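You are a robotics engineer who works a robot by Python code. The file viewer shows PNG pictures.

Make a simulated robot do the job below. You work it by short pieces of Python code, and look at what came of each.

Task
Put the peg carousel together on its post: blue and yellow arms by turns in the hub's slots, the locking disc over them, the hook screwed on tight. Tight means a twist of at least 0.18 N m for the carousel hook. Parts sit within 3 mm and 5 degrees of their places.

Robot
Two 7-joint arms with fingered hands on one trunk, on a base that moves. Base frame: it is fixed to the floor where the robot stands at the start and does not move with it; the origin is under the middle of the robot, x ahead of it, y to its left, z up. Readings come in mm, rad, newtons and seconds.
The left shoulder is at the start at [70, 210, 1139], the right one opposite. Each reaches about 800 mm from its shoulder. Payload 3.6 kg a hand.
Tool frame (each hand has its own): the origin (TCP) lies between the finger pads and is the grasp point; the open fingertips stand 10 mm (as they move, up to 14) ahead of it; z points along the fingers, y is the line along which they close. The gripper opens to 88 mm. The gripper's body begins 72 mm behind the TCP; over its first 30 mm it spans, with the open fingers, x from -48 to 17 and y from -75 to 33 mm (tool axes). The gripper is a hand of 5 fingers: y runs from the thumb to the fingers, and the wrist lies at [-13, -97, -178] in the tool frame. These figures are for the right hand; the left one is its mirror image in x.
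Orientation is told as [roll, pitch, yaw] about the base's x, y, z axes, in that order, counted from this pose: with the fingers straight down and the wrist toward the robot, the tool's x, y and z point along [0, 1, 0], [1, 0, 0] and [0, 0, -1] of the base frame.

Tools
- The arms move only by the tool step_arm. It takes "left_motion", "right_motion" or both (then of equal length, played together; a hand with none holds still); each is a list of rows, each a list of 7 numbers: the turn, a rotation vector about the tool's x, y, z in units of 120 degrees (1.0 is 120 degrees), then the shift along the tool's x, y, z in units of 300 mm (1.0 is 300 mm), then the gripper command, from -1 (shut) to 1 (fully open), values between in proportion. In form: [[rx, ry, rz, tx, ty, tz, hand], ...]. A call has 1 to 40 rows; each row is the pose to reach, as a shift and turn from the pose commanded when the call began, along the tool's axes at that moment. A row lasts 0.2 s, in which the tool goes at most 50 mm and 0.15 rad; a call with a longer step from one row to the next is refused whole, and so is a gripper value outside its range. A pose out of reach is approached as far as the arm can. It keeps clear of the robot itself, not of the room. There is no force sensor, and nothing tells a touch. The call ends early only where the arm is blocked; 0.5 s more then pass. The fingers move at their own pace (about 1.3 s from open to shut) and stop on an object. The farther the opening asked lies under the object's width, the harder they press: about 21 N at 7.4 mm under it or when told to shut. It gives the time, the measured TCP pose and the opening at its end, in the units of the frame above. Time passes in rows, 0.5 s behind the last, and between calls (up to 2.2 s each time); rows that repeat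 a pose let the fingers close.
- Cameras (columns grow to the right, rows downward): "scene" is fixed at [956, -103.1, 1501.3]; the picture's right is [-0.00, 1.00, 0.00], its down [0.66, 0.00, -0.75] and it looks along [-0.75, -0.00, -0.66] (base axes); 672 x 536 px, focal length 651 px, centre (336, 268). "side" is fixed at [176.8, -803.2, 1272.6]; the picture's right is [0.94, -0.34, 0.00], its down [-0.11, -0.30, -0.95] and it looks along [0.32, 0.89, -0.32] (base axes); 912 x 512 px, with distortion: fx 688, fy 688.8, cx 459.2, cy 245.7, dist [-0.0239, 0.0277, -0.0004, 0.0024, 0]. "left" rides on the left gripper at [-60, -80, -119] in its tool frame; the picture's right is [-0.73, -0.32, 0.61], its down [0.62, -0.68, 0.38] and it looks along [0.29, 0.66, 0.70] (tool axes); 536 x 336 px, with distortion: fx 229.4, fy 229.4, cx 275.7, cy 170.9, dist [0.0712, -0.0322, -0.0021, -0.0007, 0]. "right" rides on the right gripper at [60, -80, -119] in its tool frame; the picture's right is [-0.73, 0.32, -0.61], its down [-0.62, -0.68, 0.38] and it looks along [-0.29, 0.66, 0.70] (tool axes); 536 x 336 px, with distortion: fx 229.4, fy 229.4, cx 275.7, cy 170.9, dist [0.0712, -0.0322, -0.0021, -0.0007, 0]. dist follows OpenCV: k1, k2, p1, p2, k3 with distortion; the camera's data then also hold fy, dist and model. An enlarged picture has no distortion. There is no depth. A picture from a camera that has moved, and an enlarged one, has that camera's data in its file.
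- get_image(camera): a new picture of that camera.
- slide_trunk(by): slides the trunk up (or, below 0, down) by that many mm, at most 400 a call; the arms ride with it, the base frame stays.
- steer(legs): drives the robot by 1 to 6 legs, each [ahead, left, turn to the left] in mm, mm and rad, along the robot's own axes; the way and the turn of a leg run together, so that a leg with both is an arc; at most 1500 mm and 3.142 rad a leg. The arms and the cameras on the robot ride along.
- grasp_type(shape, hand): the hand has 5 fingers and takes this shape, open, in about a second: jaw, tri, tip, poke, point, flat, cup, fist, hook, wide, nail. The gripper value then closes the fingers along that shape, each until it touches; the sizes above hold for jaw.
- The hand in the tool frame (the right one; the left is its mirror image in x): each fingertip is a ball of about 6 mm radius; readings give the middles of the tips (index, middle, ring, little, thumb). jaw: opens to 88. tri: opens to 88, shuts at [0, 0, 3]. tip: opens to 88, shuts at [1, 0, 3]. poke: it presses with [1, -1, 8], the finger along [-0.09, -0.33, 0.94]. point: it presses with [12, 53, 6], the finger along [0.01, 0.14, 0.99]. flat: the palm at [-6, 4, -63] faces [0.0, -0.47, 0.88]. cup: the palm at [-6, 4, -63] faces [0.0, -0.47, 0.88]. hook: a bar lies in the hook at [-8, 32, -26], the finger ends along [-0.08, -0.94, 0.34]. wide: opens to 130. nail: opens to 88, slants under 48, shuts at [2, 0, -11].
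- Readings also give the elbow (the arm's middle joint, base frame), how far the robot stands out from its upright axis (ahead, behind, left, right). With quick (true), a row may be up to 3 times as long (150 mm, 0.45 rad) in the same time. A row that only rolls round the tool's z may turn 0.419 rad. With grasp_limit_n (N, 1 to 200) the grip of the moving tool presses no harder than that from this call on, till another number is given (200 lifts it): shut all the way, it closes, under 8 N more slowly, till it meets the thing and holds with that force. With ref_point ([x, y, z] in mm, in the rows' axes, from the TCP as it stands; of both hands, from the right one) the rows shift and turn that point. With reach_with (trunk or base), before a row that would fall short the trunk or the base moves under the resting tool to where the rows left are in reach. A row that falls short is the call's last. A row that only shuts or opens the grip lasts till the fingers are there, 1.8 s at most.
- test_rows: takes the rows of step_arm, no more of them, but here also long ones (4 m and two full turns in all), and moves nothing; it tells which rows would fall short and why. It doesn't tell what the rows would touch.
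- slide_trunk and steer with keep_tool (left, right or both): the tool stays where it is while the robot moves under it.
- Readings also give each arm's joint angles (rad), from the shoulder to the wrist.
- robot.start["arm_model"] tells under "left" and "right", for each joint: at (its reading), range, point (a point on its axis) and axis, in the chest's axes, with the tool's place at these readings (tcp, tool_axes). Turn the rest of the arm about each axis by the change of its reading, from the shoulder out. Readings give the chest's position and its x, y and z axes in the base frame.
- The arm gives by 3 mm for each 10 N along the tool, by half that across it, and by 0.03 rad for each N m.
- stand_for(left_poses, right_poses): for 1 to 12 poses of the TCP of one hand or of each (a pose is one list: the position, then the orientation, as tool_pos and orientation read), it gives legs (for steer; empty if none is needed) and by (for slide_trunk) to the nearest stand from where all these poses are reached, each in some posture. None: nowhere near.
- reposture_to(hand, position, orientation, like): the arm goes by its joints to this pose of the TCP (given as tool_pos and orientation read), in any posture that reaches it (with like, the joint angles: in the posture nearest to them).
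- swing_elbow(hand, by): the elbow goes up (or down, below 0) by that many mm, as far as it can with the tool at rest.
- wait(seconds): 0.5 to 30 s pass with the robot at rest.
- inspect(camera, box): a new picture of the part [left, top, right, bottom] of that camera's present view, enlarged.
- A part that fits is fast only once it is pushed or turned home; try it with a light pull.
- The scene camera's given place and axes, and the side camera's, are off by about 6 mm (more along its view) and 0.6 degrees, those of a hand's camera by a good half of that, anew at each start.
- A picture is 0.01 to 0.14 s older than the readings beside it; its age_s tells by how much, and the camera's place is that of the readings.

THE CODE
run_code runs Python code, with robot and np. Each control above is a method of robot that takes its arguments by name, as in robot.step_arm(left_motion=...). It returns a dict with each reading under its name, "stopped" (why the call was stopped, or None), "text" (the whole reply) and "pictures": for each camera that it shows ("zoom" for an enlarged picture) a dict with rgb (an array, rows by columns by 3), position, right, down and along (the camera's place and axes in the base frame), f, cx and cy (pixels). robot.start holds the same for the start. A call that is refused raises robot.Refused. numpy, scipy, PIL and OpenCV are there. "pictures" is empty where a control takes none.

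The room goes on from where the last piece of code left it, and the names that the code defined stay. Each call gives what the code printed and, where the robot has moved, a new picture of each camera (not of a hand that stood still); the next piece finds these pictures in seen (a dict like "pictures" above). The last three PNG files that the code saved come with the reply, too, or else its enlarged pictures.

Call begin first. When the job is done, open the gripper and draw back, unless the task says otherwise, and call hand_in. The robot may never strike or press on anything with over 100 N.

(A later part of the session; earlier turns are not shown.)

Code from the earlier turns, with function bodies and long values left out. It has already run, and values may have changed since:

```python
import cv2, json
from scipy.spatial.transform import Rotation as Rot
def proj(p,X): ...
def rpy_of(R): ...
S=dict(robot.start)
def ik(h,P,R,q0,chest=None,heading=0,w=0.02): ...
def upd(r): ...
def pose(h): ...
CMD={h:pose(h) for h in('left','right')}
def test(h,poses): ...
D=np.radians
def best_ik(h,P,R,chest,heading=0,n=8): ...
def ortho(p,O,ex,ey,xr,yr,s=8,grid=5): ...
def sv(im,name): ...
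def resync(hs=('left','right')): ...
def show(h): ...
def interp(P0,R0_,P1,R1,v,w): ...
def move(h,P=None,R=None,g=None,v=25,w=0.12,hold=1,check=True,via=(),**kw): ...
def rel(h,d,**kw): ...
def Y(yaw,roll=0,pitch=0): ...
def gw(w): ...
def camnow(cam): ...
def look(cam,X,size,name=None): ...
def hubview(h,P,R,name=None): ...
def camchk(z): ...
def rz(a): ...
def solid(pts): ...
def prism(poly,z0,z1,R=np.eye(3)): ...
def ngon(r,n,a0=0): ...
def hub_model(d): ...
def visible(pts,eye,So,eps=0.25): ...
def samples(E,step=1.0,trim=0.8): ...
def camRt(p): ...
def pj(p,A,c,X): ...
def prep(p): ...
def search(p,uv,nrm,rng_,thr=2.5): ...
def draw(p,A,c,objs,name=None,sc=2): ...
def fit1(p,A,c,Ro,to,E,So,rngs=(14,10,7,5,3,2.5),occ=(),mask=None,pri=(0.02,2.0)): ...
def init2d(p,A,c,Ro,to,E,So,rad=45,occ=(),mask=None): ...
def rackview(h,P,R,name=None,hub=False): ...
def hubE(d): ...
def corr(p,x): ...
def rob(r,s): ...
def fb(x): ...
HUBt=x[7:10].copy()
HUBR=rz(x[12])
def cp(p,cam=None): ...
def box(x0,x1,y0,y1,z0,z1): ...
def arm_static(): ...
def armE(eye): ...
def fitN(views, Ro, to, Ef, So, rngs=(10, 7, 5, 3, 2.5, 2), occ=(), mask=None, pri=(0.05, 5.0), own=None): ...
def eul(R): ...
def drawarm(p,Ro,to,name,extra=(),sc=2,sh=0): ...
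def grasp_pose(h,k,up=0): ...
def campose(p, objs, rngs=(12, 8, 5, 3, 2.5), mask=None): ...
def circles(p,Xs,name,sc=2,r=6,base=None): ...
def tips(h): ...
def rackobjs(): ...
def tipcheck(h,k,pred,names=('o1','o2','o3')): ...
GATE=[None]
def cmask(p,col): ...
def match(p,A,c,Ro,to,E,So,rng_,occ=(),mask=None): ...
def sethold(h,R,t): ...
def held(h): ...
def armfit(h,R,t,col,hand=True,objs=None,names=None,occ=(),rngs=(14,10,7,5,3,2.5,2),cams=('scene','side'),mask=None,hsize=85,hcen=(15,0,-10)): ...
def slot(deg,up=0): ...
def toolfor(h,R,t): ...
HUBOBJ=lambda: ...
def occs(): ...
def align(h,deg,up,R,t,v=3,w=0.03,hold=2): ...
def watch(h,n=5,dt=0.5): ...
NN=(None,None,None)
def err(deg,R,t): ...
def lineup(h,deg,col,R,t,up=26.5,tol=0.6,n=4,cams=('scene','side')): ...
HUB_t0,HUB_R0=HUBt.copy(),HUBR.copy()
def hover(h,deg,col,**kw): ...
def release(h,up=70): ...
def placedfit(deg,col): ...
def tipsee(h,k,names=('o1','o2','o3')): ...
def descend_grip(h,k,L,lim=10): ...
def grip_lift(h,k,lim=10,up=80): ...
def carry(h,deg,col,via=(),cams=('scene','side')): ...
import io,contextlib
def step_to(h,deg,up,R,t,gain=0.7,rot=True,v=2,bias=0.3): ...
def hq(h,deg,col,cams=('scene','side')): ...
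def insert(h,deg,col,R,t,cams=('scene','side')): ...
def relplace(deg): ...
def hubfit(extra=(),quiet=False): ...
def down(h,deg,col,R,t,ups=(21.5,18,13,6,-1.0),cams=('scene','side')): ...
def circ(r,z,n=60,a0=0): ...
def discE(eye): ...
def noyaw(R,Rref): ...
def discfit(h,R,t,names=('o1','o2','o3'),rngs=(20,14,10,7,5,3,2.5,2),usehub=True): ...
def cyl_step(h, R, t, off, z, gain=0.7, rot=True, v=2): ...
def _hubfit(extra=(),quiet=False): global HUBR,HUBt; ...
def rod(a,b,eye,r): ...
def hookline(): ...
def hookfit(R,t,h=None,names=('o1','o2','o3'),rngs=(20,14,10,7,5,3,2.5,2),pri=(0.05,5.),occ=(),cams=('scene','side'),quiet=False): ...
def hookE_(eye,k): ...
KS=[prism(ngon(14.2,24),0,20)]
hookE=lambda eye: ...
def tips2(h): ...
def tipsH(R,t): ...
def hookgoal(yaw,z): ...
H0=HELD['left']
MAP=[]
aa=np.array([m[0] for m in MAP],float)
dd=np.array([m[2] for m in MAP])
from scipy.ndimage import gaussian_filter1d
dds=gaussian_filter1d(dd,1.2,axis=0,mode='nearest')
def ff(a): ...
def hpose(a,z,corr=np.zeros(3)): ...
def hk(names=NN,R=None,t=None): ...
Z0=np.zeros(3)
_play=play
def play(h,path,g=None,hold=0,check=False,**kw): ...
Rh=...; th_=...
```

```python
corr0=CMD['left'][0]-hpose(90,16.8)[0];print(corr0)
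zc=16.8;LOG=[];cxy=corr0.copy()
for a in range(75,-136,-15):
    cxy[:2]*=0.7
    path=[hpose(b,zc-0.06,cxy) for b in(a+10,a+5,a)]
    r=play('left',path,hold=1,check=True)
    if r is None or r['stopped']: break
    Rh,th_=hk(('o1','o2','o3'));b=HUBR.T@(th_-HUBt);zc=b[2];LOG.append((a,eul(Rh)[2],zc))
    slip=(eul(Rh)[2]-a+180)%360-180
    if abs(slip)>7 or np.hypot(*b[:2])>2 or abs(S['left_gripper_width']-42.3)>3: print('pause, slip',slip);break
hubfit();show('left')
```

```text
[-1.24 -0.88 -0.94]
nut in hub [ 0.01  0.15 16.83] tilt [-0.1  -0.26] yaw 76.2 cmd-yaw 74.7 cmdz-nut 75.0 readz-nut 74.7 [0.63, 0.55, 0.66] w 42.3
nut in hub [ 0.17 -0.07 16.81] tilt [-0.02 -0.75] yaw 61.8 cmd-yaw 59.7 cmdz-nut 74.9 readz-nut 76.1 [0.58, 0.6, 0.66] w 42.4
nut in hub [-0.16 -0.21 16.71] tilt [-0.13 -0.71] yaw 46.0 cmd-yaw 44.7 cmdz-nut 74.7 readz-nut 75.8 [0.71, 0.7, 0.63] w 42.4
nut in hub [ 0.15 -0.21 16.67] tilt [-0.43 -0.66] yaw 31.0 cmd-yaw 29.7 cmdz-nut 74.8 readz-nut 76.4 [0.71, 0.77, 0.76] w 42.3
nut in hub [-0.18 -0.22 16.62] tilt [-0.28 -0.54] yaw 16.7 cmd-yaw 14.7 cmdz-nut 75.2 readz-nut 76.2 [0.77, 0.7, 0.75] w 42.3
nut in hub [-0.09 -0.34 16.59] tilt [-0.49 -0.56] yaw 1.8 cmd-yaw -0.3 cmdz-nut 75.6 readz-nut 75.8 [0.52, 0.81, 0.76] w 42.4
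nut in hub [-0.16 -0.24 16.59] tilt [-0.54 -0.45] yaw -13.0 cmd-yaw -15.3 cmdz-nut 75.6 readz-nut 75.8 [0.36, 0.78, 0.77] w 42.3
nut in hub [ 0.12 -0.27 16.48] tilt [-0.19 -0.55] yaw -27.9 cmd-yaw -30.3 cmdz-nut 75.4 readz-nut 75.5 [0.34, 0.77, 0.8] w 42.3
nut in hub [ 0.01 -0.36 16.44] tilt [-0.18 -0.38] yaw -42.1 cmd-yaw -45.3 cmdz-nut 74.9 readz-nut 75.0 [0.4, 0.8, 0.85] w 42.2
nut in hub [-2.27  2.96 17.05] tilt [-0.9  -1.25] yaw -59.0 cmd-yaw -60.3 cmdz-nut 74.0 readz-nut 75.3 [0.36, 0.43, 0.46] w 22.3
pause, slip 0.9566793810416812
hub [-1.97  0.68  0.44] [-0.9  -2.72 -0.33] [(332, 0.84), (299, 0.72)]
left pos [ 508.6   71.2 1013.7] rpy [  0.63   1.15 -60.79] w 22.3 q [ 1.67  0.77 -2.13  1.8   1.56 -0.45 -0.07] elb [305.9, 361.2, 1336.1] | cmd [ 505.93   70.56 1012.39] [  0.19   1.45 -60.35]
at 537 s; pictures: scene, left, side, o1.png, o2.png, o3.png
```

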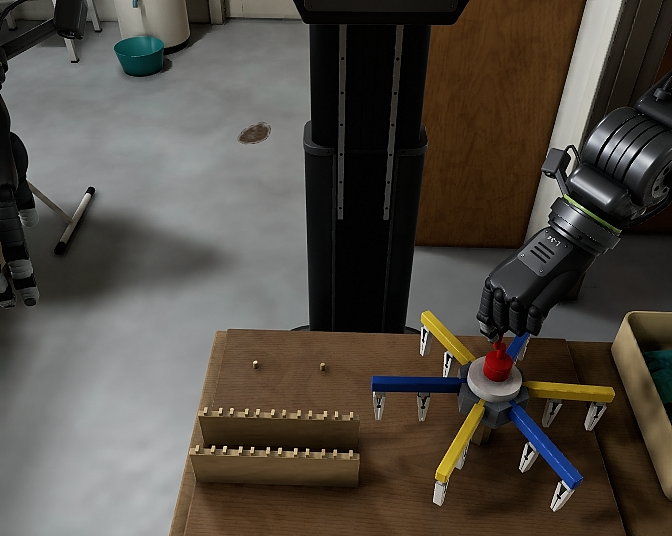

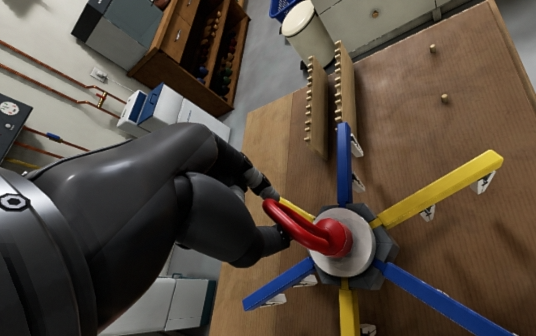

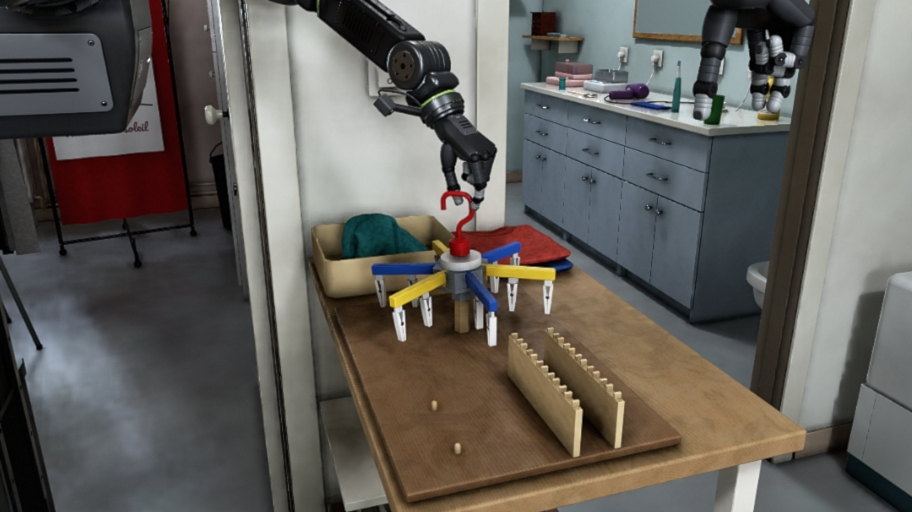

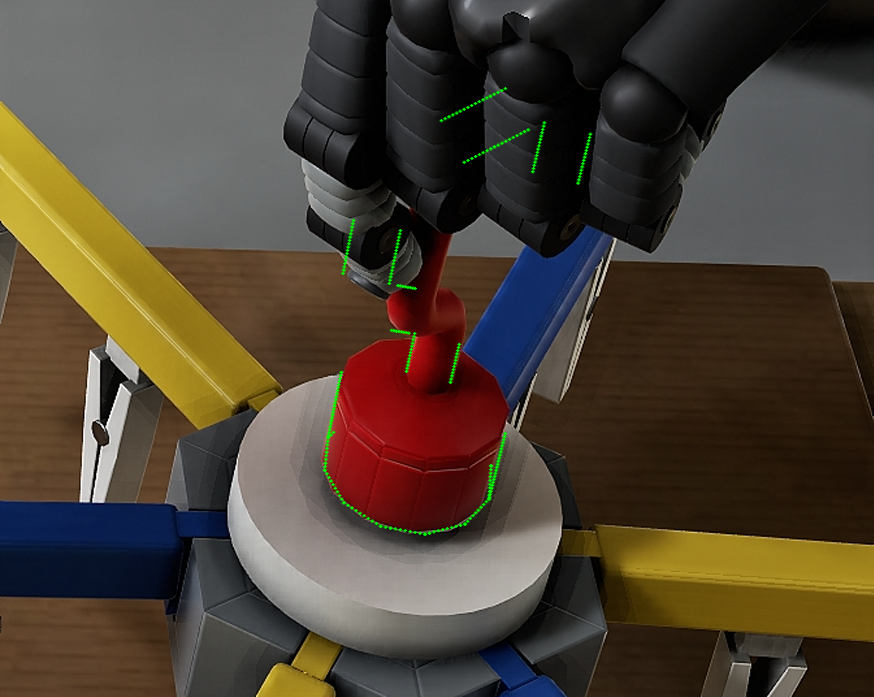

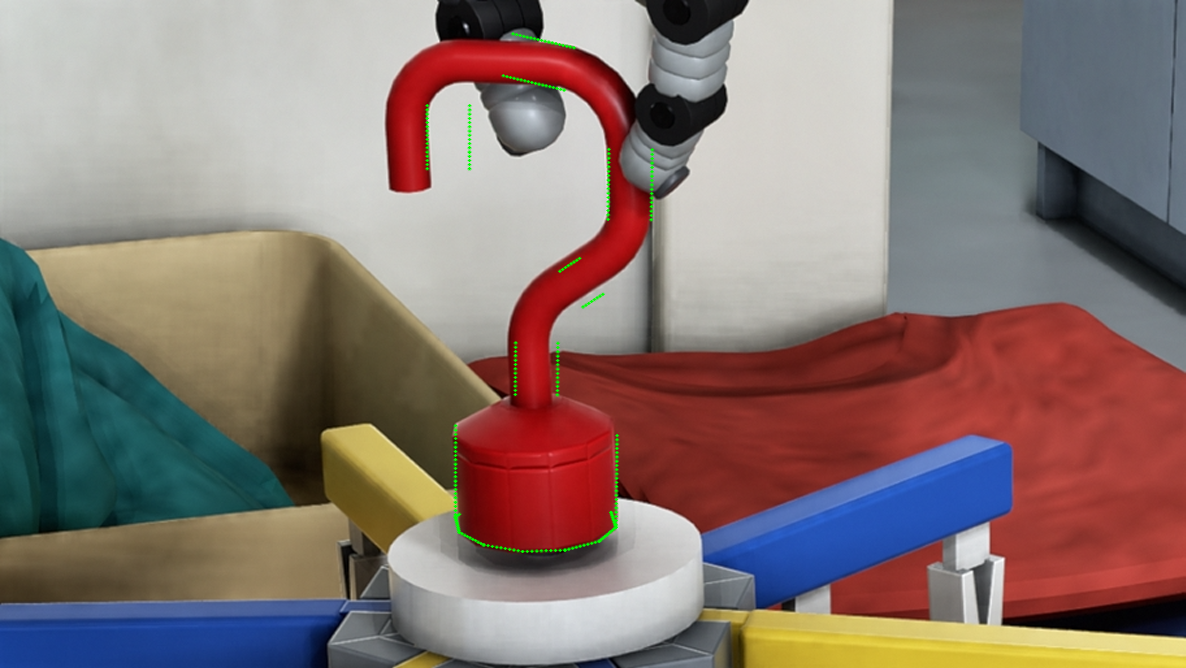

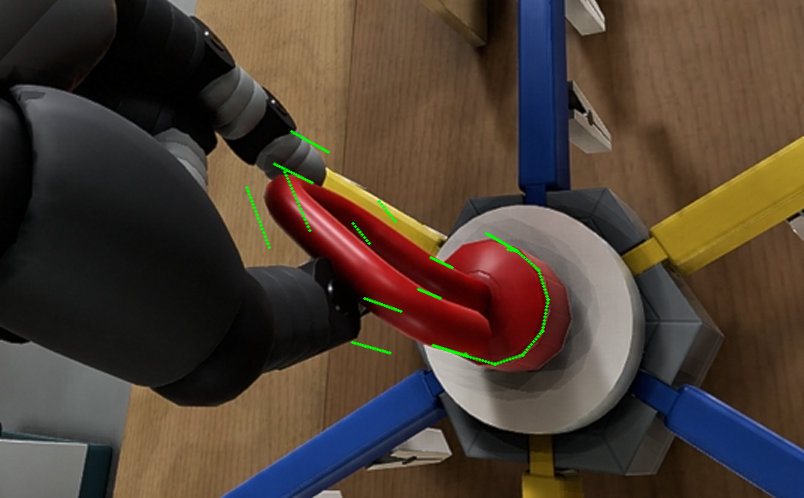

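```python
move('left',None,None,g=gw(70),hold=6,check=False);print(S['left_fingertips'])
rel('left',[0,0,35],v=6,hold=2);hubfit()
def hookfind(names=('o1','o2'),z=None,yaws=None):
    global HKR,HKt
    t=HUBt+HUBR@[0,0,HKz if z is None else z];vs=[cp(look(c_,t+[0,0,45],120)) for c_ in('scene','side')]
    Ms=[cv2.erode(cmask(p,'r'),np.ones((5,5),np.uint8)) for p in vs];best=[]
    X=np.concatenate([np.linspace(a,b,8) for a,b in[((8,0,47.1),(13,0,51)),((21,0,60),(21,0,77)),((10,0,88),(-10,0,88)),((-21,0,77),(-21,0,63))]])
    for a in (range(-180,180,3) if yaws is None else yaws):
        R=noyaw(HUBR,rz(D(a)));s_=0
        for p,M in zip(vs,Ms):
            u=np.clip(proj(p,X@R.T+t).astype(int),0,[M.shape[1]-1,M.shape[0]-1]);dt=p.setdefault('dt',cv2.distanceTransform(M,cv2.DIST_L2,3));s_+=np.minimum(dt[u[:,1],u[:,0]],12).sum()
        best.append((s_,a))
    a=max(best)[1];GATE[0]='r'
    try: R,t,q=fitN(vs,noyaw(HUBR,rz(D(a))),t,hookE,KS,rngs=(12,8,5,3,2.5,2))
    finally: GATE[0]=None
    print('hook yaw %.1f'%eul(R)[2],'nut in hub',HUBR.T@(t-HUBt),'tilt',np.degrees(HUBR.T@R[:,2])[:2],q['q'])
    for p,n in zip(vs,names):
        A,c=camRt(p)
        if n: draw(p,A,c,[(R,t,hookE(R.T@(c-t)),KS)],n,1.2)
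    HKR,HKt=R,t;return eul(R)[2],(HUBR.T@(t-HUBt))[2]
HKz=16.4;ya,HKz=hookfind()
```

```text
[[0.0, 41.0, 3.3], [6.8, -3.5, -39.5], [21.0, -5.5, -46.5], [29.5, -6.9, -51.9], [0.6, -43.2, 3.0]]
hub [-0.14  0.03  0.08] [ 0.05  0.03 -0.09] [(338, 0.84), (299, 0.83)]
hook yaw -38.8 nut in hub [ 0.06  0.17 16.43] tilt [-0.16 -0.06] [(161, 0.8), (166, 0.76)]
at 541 s; pictures: scene, left, side, o1.png, o2.png
```

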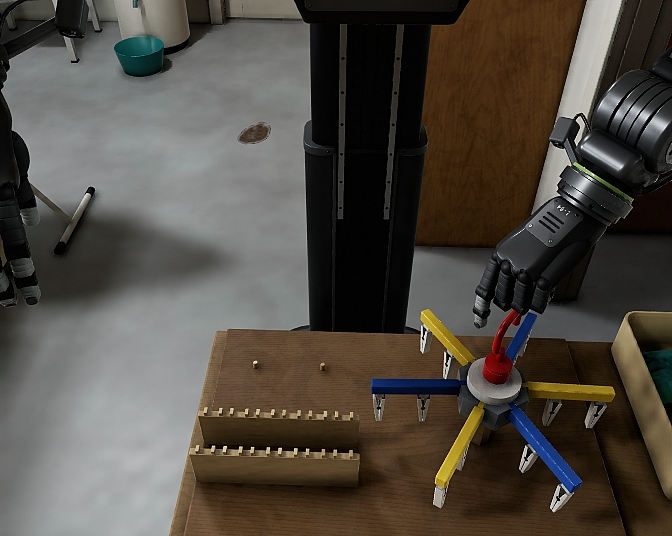

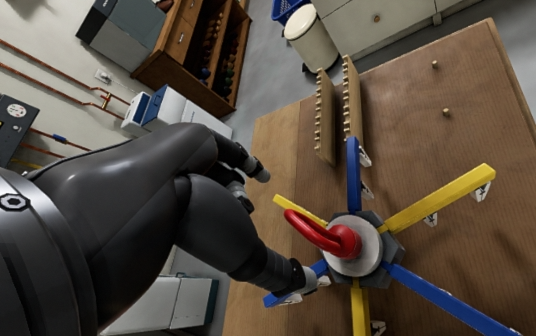

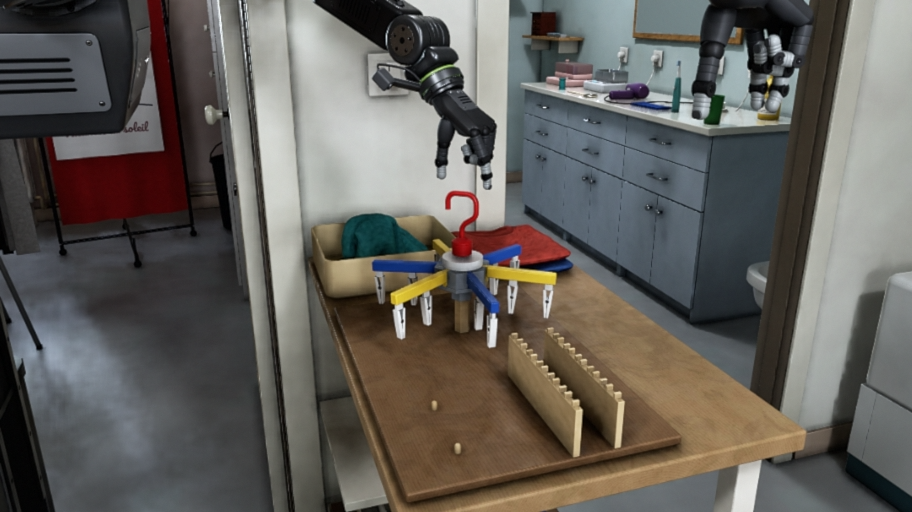

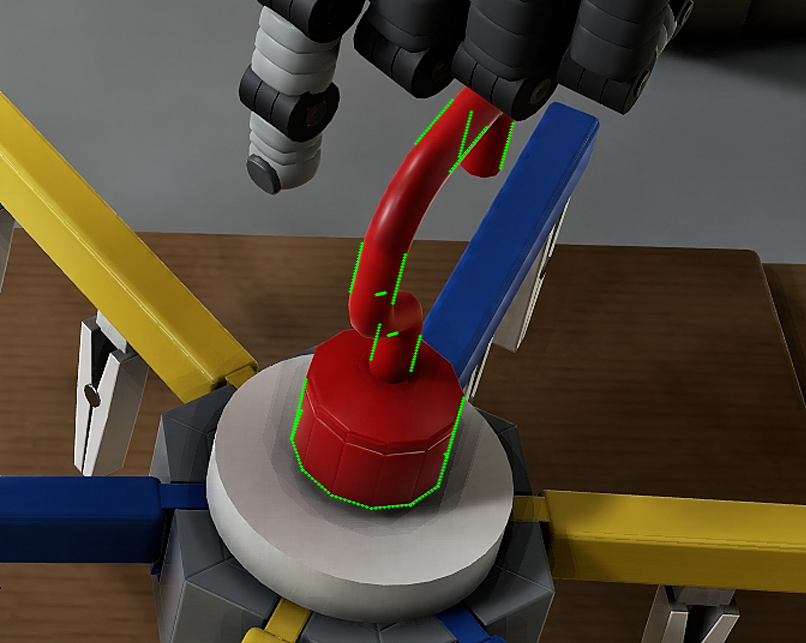

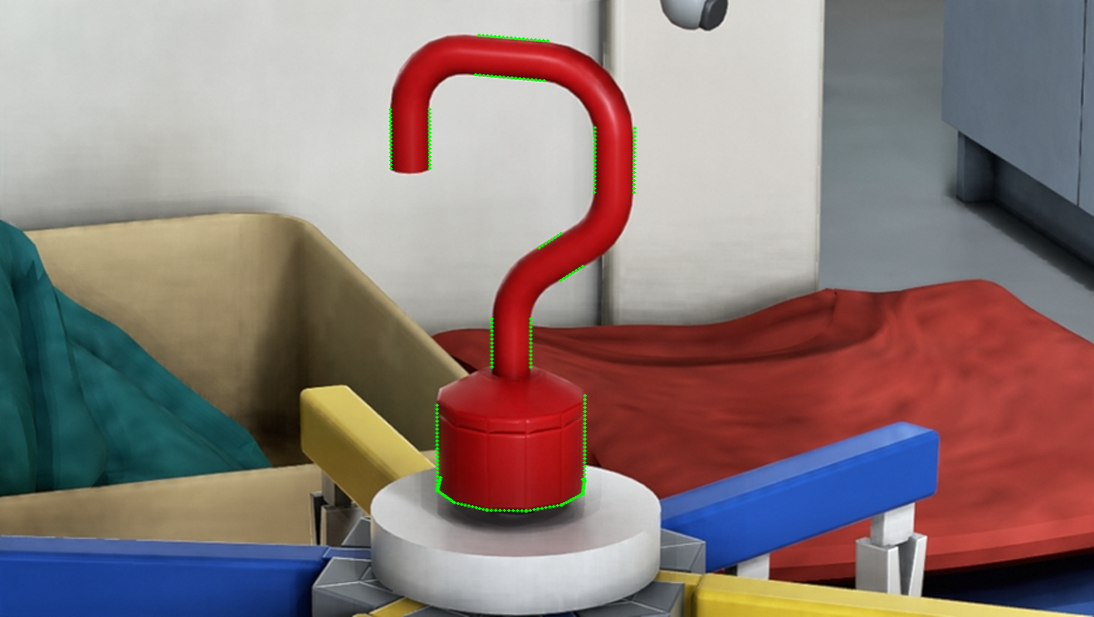

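```python
def hp(a,z): return hpose(a,z,np.array([0,0,-0.3]))
def sweep(a0,a1,z0,z1=None,step=6.,hold=1):
    n=max(1,int(np.ceil(abs(a1-a0)/step)));z1=z0 if z1 is None else z1
    r=play('left',[hp(a0+(a1-a0)*k/n,z0+(z1-z0)*k/n) for k in range(1,n+1)],hold=hold,check=True)
    assert r is not None and not r['stopped']
    return r
move('left',*hp(-60,HKz+35),g=gw(27),hold=4,grasp_limit_n=200);print(S['left_gripper_width'],S['left_fingertips'])
a0=ya+48;sweep(-60,a0,HKz+35)
move('left',*hp(a0,HKz),v=5,hold=1);show('left')
look('left',HUBt+[0,0,HKz+70],100,'o3')
sweep(a0,a0-35,HKz,step=4);hubfit();ya,HKz=hookfind(yaws=range(-90,-20,3));print('hand',a0-35,'lead',a0-35-ya,S['left_fingertips'])
```

```text
25.1 [[-0.6, 19.4, 3.1], [7.2, -2.7, -40.3], [21.0, -5.5, -46.5], [30.9, -6.8, -51.5], [0.7, -19.6, 3.1]]
left pos [ 505.5   73.1 1013.3] rpy [0.63 1.38 8.42] w 25.1 q [ 1.57  0.64 -2.    1.99  0.72 -1.24  1.77] elb [332.1, 330.5, 1311.5] | cmd [ 505.17   71.64 1013.71] [0.24 1.42 8.89]
hub [0.21 0.06 0.11] [-0.08  0.19 -3.02] [(355, 0.91), (317, 0.82)]
hook yaw -53.9 nut in hub [ 0.14  0.11 16.38] tilt [-0.2   0.13] [(95, 0.39), (139, 0.64)]
hand -25.768483150977673 lead 28.081824067723325 [[1.7, 18.9, 2.1], [7.2, -2.7, -40.3], [21.0, -5.5, -46.5], [30.9, -6.8, -51.5], [-0.5, -20.1, 1.7]]
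at 550 s; pictures: scene, left, side, o3.png, o1.png, o2.png
```

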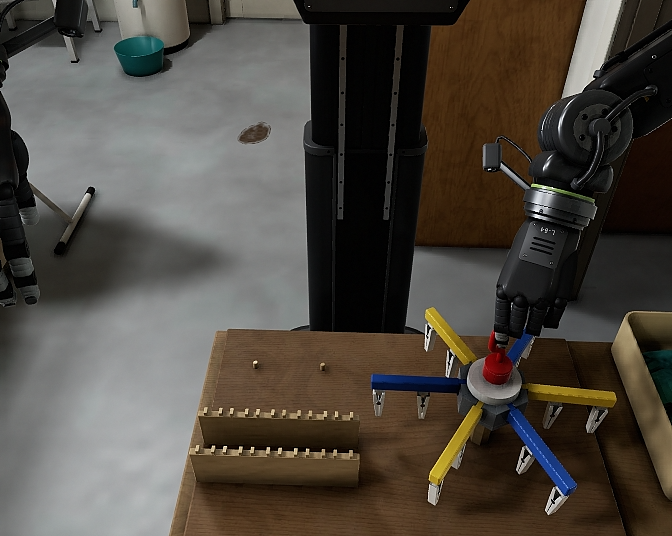

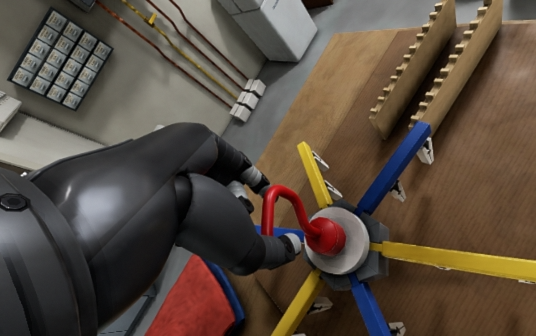

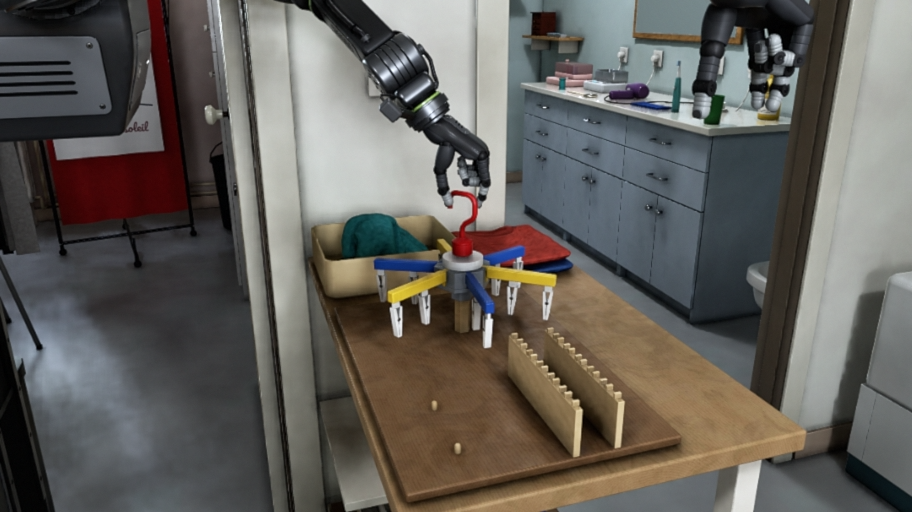

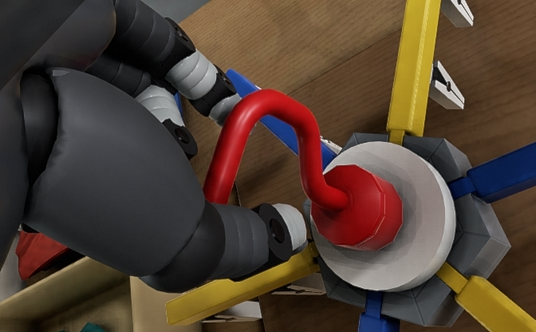

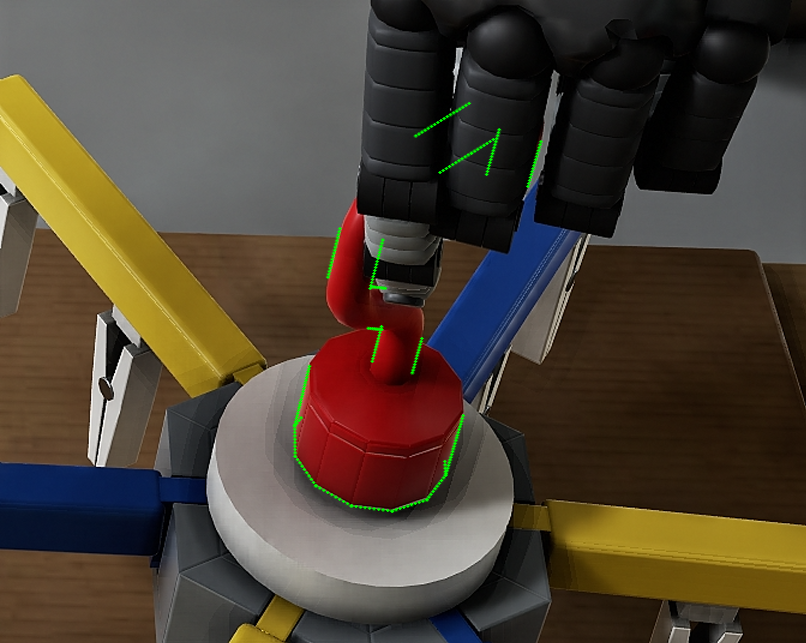

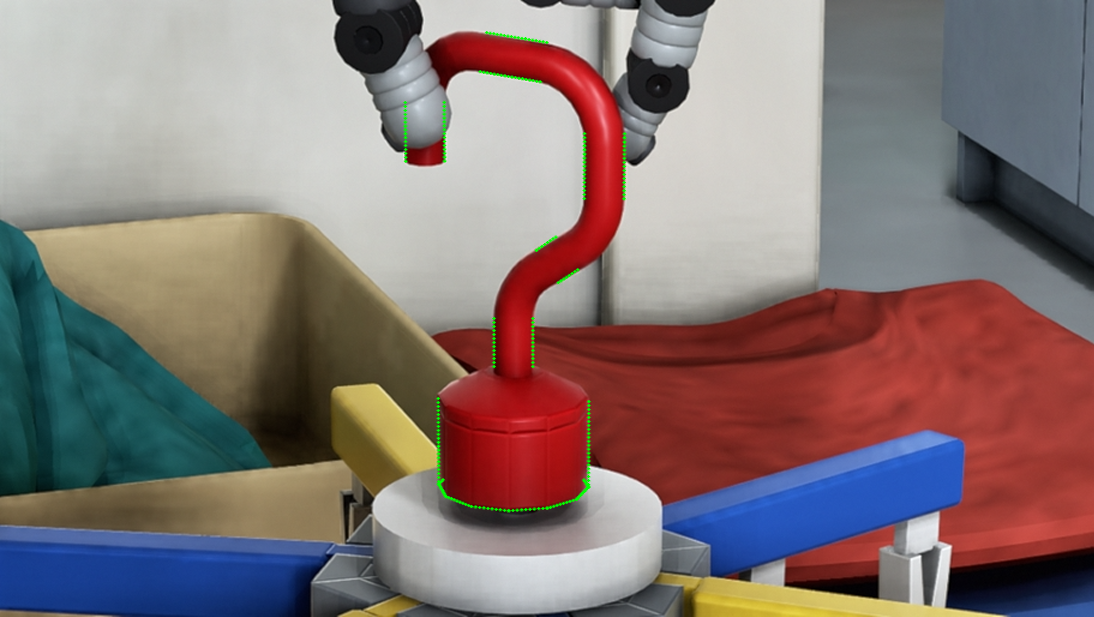

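```python
def wrap(a): return (a+180)%360-180
TURN=[0.]
def meas(a,names=('o1','o2'),span=21):
    global ya,HKz
    hubfit(quiet=True);b=io.StringIO()
    exp=ya+(a-meas.a);exp=ya if abs(wrap(2*(meas.a-ya))/2)>60 and False else exp
    c=a-28;c=c+180*round((exp-c)/180)
    with contextlib.redirect_stdout(b): y2,z=hookfind(names=names,yaws=np.arange(c-12,c+span+30,3))
    TURN[0]+=wrap(y2-ya);ya,HKz=y2,z;meas.a=a;lead=wrap(2*(a-ya))/2
    hb=eul(HUBR@HUB_R0.T);T=S['left_fingertips']
    print('hand %.0f hook %.1f lead %.1f z %.2f turn %.0f | hub'%(a,ya,lead,HKz,TURN[0]),hb,HUBt-HUB_t0,'| tips',T[0],T[4],b.getvalue().split(']')[-2][-28:])
    return lead,hb
meas.a=a0-35;acur=a0-35
for a in (-50,-75,-100,-130):
    sweep(acur,a,HKz,HKz-0.08,step=5);acur=a;lead,hb=meas(a)
    if lead<20 or np.abs(hb[:2]).max()>2.5: print('pause');break
```

```text
hand -50 hook -77.2 lead 27.2 z 16.47 turn -23 | hub [-0.25  0.31 -2.82] [0.3  0.18 0.15] | tips [-0.1, 18.7, 3.3] [-0.5, -20.1, 1.7]  [(76, 0.35), (131, 0.7)
hand -75 hook -102.9 lead 27.9 z 16.27 turn -49 | hub [-0.38  0.47 -2.41] [0.39 0.29 0.17] | tips [-0.1, 18.7, 3.3] [-0.5, -20.1, 1.7]  [(106, 0.46), (137, 0.68)
hand -100 hook -127.8 lead 27.8 z 16.17 turn -74 | hub [-0.1   0.69 -2.3 ] [0.6  0.06 0.2 ] | tips [-0.1, 18.7, 3.3] [-0.5, -20.1, 1.7]  [(126, 0.64), (124, 0.62)
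hand -130 hook -157.3 lead 27.3 z 16.06 turn -103 | hub [ 0.18  0.29 -2.84] [ 0.28 -0.13  0.14] | tips [-0.1, 20.2, 2.5] [-0.5, -20.1, 1.7]  [(139, 0.74), (148, 0.71)
at 556 s; pictures: scene, left, side, o1.png, o2.png
```

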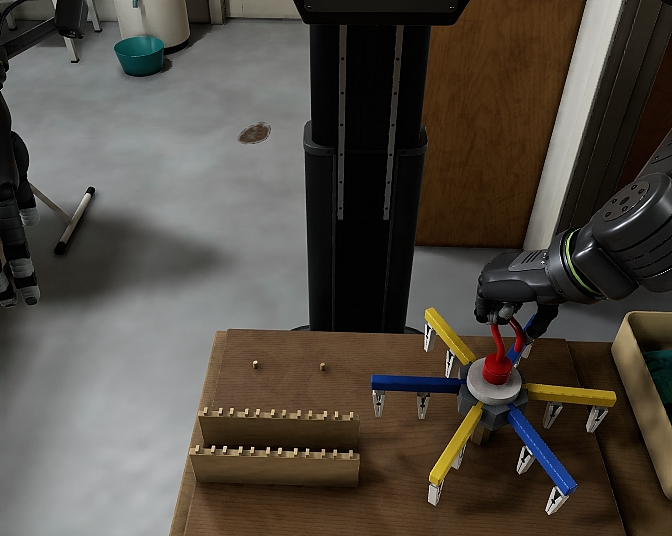

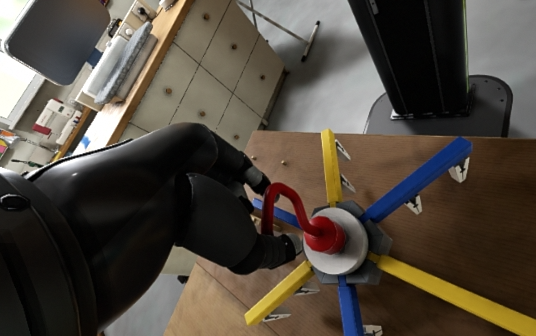

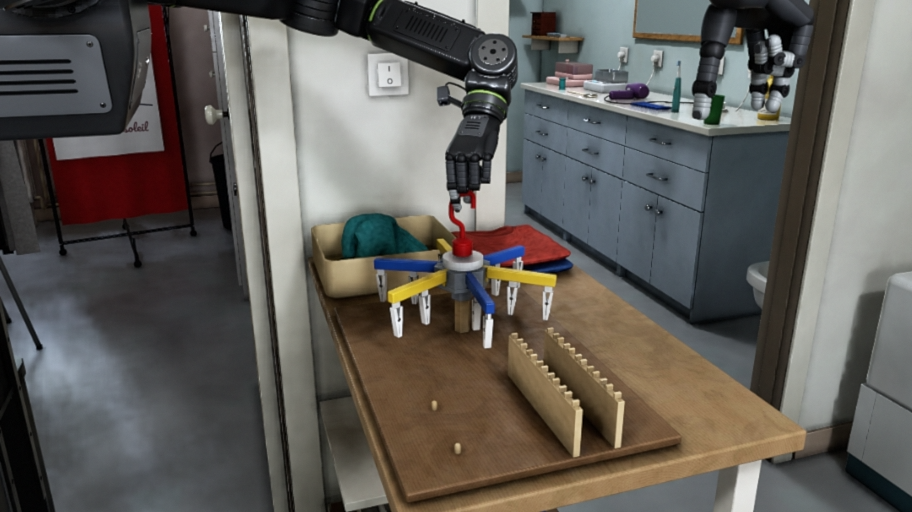

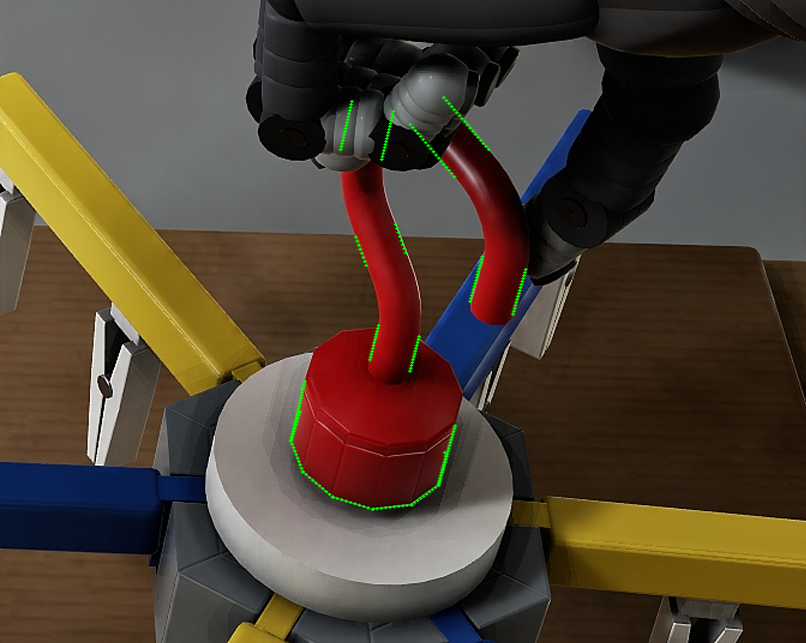

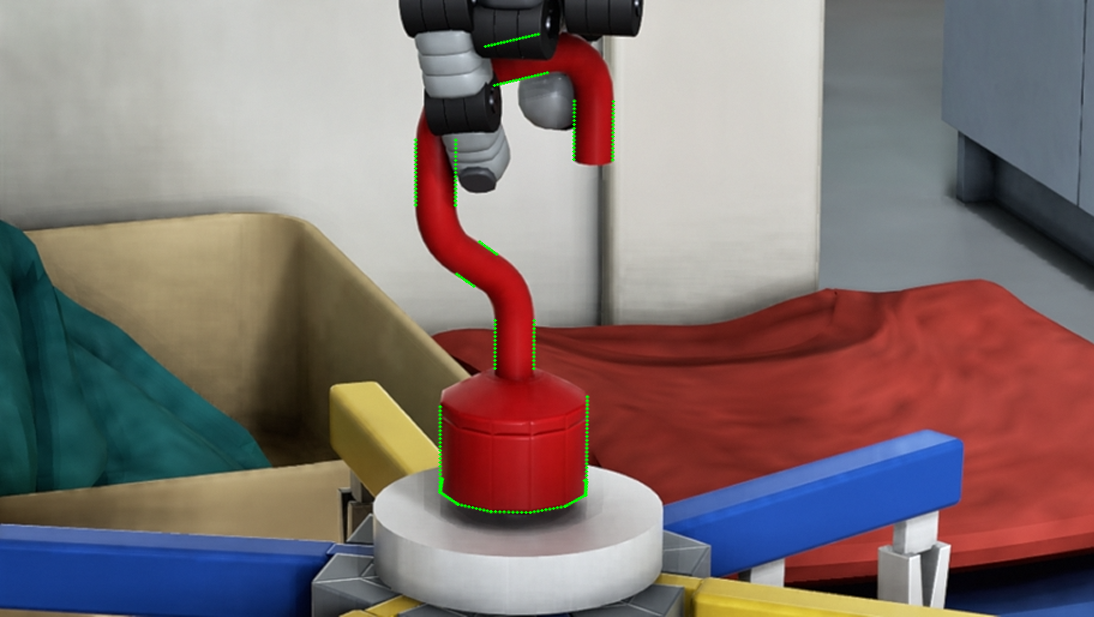

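```python
AX=HUB_t0+np.array([0.15,0.05,0.1])
def hookgoal(yaw,z): return rz(D(yaw)),AX+[0,0,z]
def reseat():
    global acur
    sweep(acur,acur+14,HKz,step=5,hold=0);acur+=14
    move('left',*hp(acur,HKz+32),v=8,hold=0)
    a0=(ya+48+100)%180-100
    if a0<-95+0: a0+=180
    a0=a0 if a0>acur+30 else a0+180
    assert a0<=92
    sweep(acur,a0,HKz+32,step=8,hold=1);acur=a0
    move('left',*hp(a0,HKz),v=6,hold=1);meas.a=a0-20
def stroke(stops=(25,-25,-75,-130),zmin=12.6):
    global acur
    for a in stops:
        if a>acur-10: continue
        sweep(acur,a,HKz,HKz-1.25*(acur-a)/360,step=6);acur=a;lead,hb=meas(a)
        if lead<21 or np.abs(hb[:2]).max()>2.5 or HKz<zmin: print('pause');return False
    return True
for i in range(5):
    reseat()
    if not stroke(): break
print(S['clock'],S['stands out'])
```

```text
hand 25 hook 177.2 lead 27.8 z 15.95 turn -129 | hub [ 0.1   0.04 -3.18] [ 0.09 -0.07  0.11] | tips [0.6, 19.5, 2.8] [-0.5, -20.1, 1.7]  [(151, 0.61), (170, 0.9)
hand -25 hook 126.7 lead 28.3 z 15.80 turn -179 | hub [ 0.13 -0.   -3.18] [ 0.07 -0.09  0.11] | tips [-0.1, 17.8, 3.4] [-0.5, -17.5, 1.6]  [(86, 0.37), (136, 0.62)
hand -75 hook 78.0 lead 27.0 z 15.63 turn -228 | hub [-0.03  0.06 -3.11] [0.12 0.02 0.11] | tips [0.1, 19.9, 4.2] [-1.1, -20.1, 3.0]  [(117, 0.56), (135, 0.67)
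hand -130 hook 23.8 lead 26.2 z 15.43 turn -282 | hub [ 0.1   0.08 -3.13] [ 0.13 -0.07  0.12] | tips [0.1, 19.9, 4.2] [-1.1, -20.1, 3.0]  [(141, 0.72), (145, 0.74)
hand 25 hook -2.7 lead 27.7 z 15.28 turn -309 | hub [ 0.06 -0.07 -3.39] [0.04 0.02 0.14] | tips [0.2, 19.2, 2.7] [0.4, -19.6, 2.0]  [(136, 0.55), (170, 0.91)
hand -25 hook -52.9 lead 27.9 z 15.13 turn -359 | hub [-0.06  0.18 -3.07] [0.19 0.06 0.12] | tips [0.2, 19.2, 2.7] [-0.2, -19.3, 3.1]  [(89, 0.42), (134, 0.64)
hand -75 hook -102.2 lead 27.2 z 14.98 turn -408 | hub [-0.09  0.54 -2.66] [0.46 0.05 0.16] | tips [0.4, 20.3, 3.1] [0.0, -20.9, 2.2]  [(116, 0.55), (137, 0.59)
hand -130 hook -156.5 lead 26.5 z 14.81 turn -463 | hub [ 0.19  0.09 -2.99] [ 0.13 -0.13  0.13] | tips [0.3, 17.9, 3.4] [0.0, -20.9, 2.2]  [(140, 0.76), (145, 0.71)
hand 25 hook 177.3 lead 27.7 z 14.68 turn -489 | hub [ 0.01  0.05 -3.16] [0.12 0.01 0.12] | tips [0.0, 20.3, 2.8] [0.2, -20.3, 2.7]  [(148, 0.6), (165, 0.87)
hand -25 hook 128.2 lead 26.8 z 14.52 turn -538 | hub [-0.01  0.08 -3.39] [0.16 0.02 0.13] | tips [0.5, 20.8, 3.9] [-1.3, -19.9, 3.3]  [(87, 0.42), (136, 0.65)
hand -75 hook 76.8 lead 28.2 z 14.37 turn -589 | hub [ 0.01  0.47 -2.77] [ 0.39 -0.02  0.13] | tips [0.5, 20.8, 3.9] [-0.2, -20.0, 3.6]  [(108, 0.51), (132, 0.63)
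hand -130 hook 22.8 lead 27.2 z 14.15 turn -643 | hub [ 0.09  0.37 -2.71] [ 0.35 -0.09  0.17] | tips [0.4, 19.8, 3.0] [0.7, -19.9, 1.6]  [(138, 0.73), (146, 0.71)
hand 25 hook -2.3 lead 27.3 z 14.03 turn -668 | hub [-0.   -0.04 -3.2 ] [0.05 0.02 0.13] | tips [-0.2, 18.4, 3.1] [-0.2, -20.2, 2.8]  [(140, 0.66), (169, 0.85)
hand -25 hook -51.3 lead 26.3 z 13.86 turn -717 | hub [-0.06  0.07 -3.12] [0.16 0.04 0.11] | tips [0.2, 20.6, 3.1] [-0.2, -21.5, 3.0]  [(94, 0.46), (134, 0.64)
hand -75 hook -102.2 lead 27.2 z 13.72 turn -768 | hub [-0.21  0.68 -2.4 ] [0.55 0.14 0.17] | tips [0.2, 20.6, 3.1] [0.1, -19.7, 2.8]  [(116, 0.55), (136, 0.61)
hand -130 hook -157.0 lead 27.0 z 13.54 turn -823 | hub [ 0.04  0.59 -2.36] [ 0.53 -0.05  0.18] | tips [0.2, 20.6, 3.1] [0.1, -19.7, 2.8]  [(138, 0.73), (143, 0.72)
hand 25 hook 177.9 lead 27.1 z 13.42 turn -848 | hub [ 0.16 -0.02 -3.17] [ 0.03 -0.08  0.13] | tips [-0.3, 20.7, 3.0] [0.1, -21.2, 3.0]  [(150, 0.62), (169, 0.84)
hand -25 hook 128.1 lead 26.9 z 13.26 turn -898 | hub [ 0.09  0.06 -3.12] [ 0.12 -0.07  0.11] | tips [-0.3, 20.7, 3.0] [-0.7, -20.1, 1.9]  [(86, 0.43), (133, 0.54)
hand -75 hook 77.6 lead 27.4 z 13.11 turn -949 | hub [-0.15  0.47 -2.79] [0.4  0.1  0.15] | tips [-0.3, 20.7, 3.0] [0.0, -20.8, 2.8]  [(114, 0.46), (134, 0.58)
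hand -130 hook 21.8 lead 28.2 z 12.91 turn -1004 | hub [ 0.13  0.25 -2.74] [ 0.28 -0.12  0.15] | tips [0.0, 19.6, 2.2] [-0.4, -21.2, 2.5]  [(144, 0.72), (142, 0.67)
652.9 [665.0, 267.0, 416.0, 530.0]
at 653 s; pictures: scene, left, side, o1.png, o2.png
```

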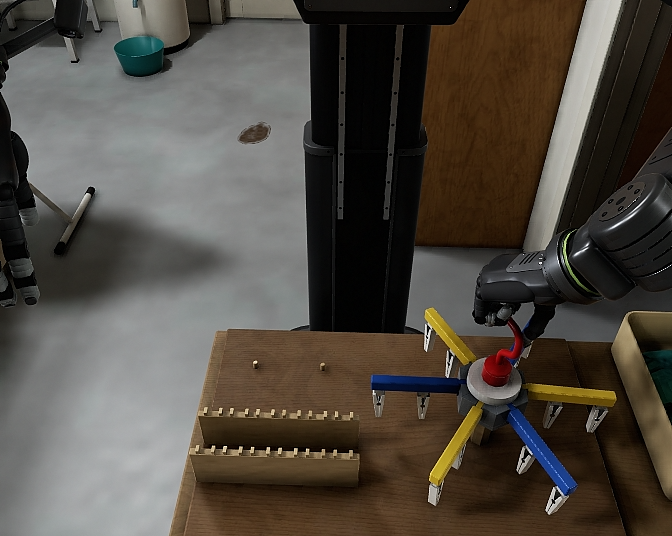

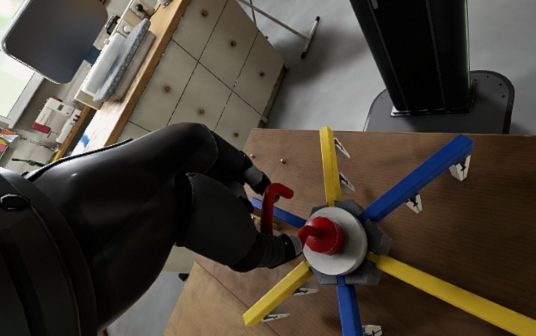

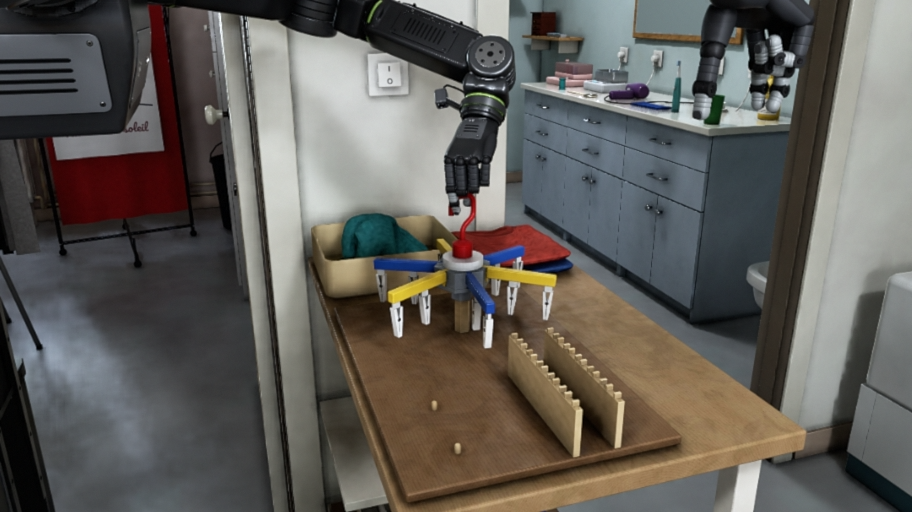

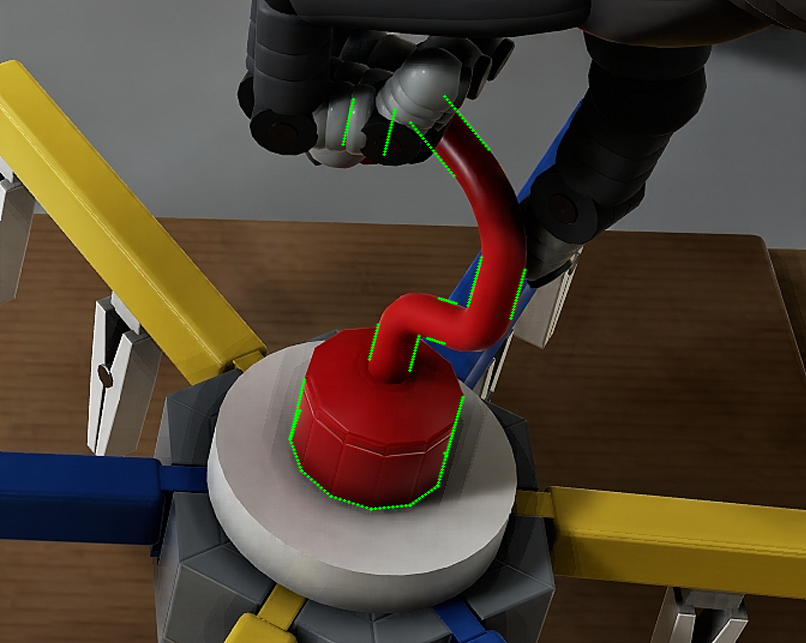

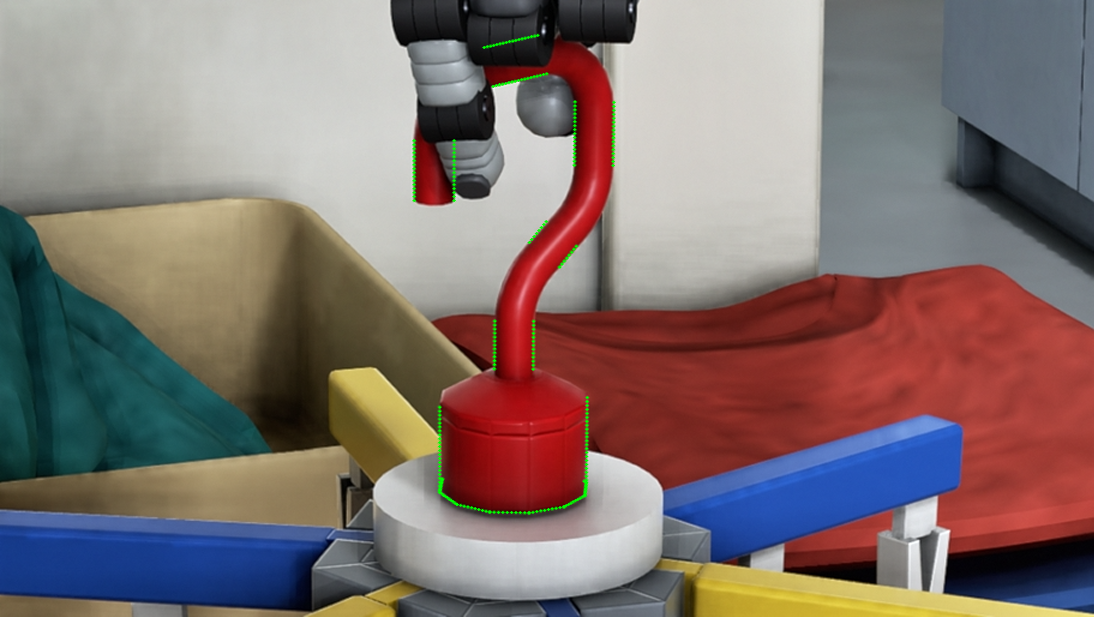

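```python
print(acur,ya,HKz)
show('left')
```

```text
-130 21.828002262816952 12.905446914100983
left pos [ 503.3   72.1 1008.8] rpy [   0.23    1.26 -130.35] w 25.8 q [ 1.45  0.54 -1.81  1.26  2.21 -1.29 -1.75] elb [343.3, 298.5, 1283.1] | cmd [ 504.31   71.15 1010.25] [   0.18    1.4  -130.35]
at 653 s; pictures: none, as the robot has not moved
```

```python
reseat();print(acur)
stroke(stops=(25,-15,-50),zmin=12.4)
print(acur,ya,HKz)
```

```text
69.82800226281694
hand 25 hook -2.7 lead 27.7 z 12.79 turn -1029 | hub [ 0.13  0.06 -3.17] [ 0.13 -0.08  0.11] | tips [0.4, 20.1, 4.5] [0.3, -20.9, 2.1]  [(142, 0.62), (160, 0.74)
hand -15 hook -42.4 lead 27.4 z 12.68 turn -1069 | hub [-0.22  0.09 -3.3 ] [0.14 0.22 0.13] | tips [-0.3, 20.3, 2.9] [0.1, -20.5, 2.8]  [(114, 0.5), (137, 0.69)
hand -50 hook -78.0 lead 28.0 z 12.59 turn -1104 | hub [-0.23  0.54 -2.72] [0.48 0.16 0.16] | tips [-0.3, 20.3, 2.9] [0.1, -20.9, 3.2]  [(76, 0.38), (125, 0.65)
-50 -77.95437284274801 12.592907901471909
at 669 s; pictures: scene, left, side, o1.png, o2.png
```

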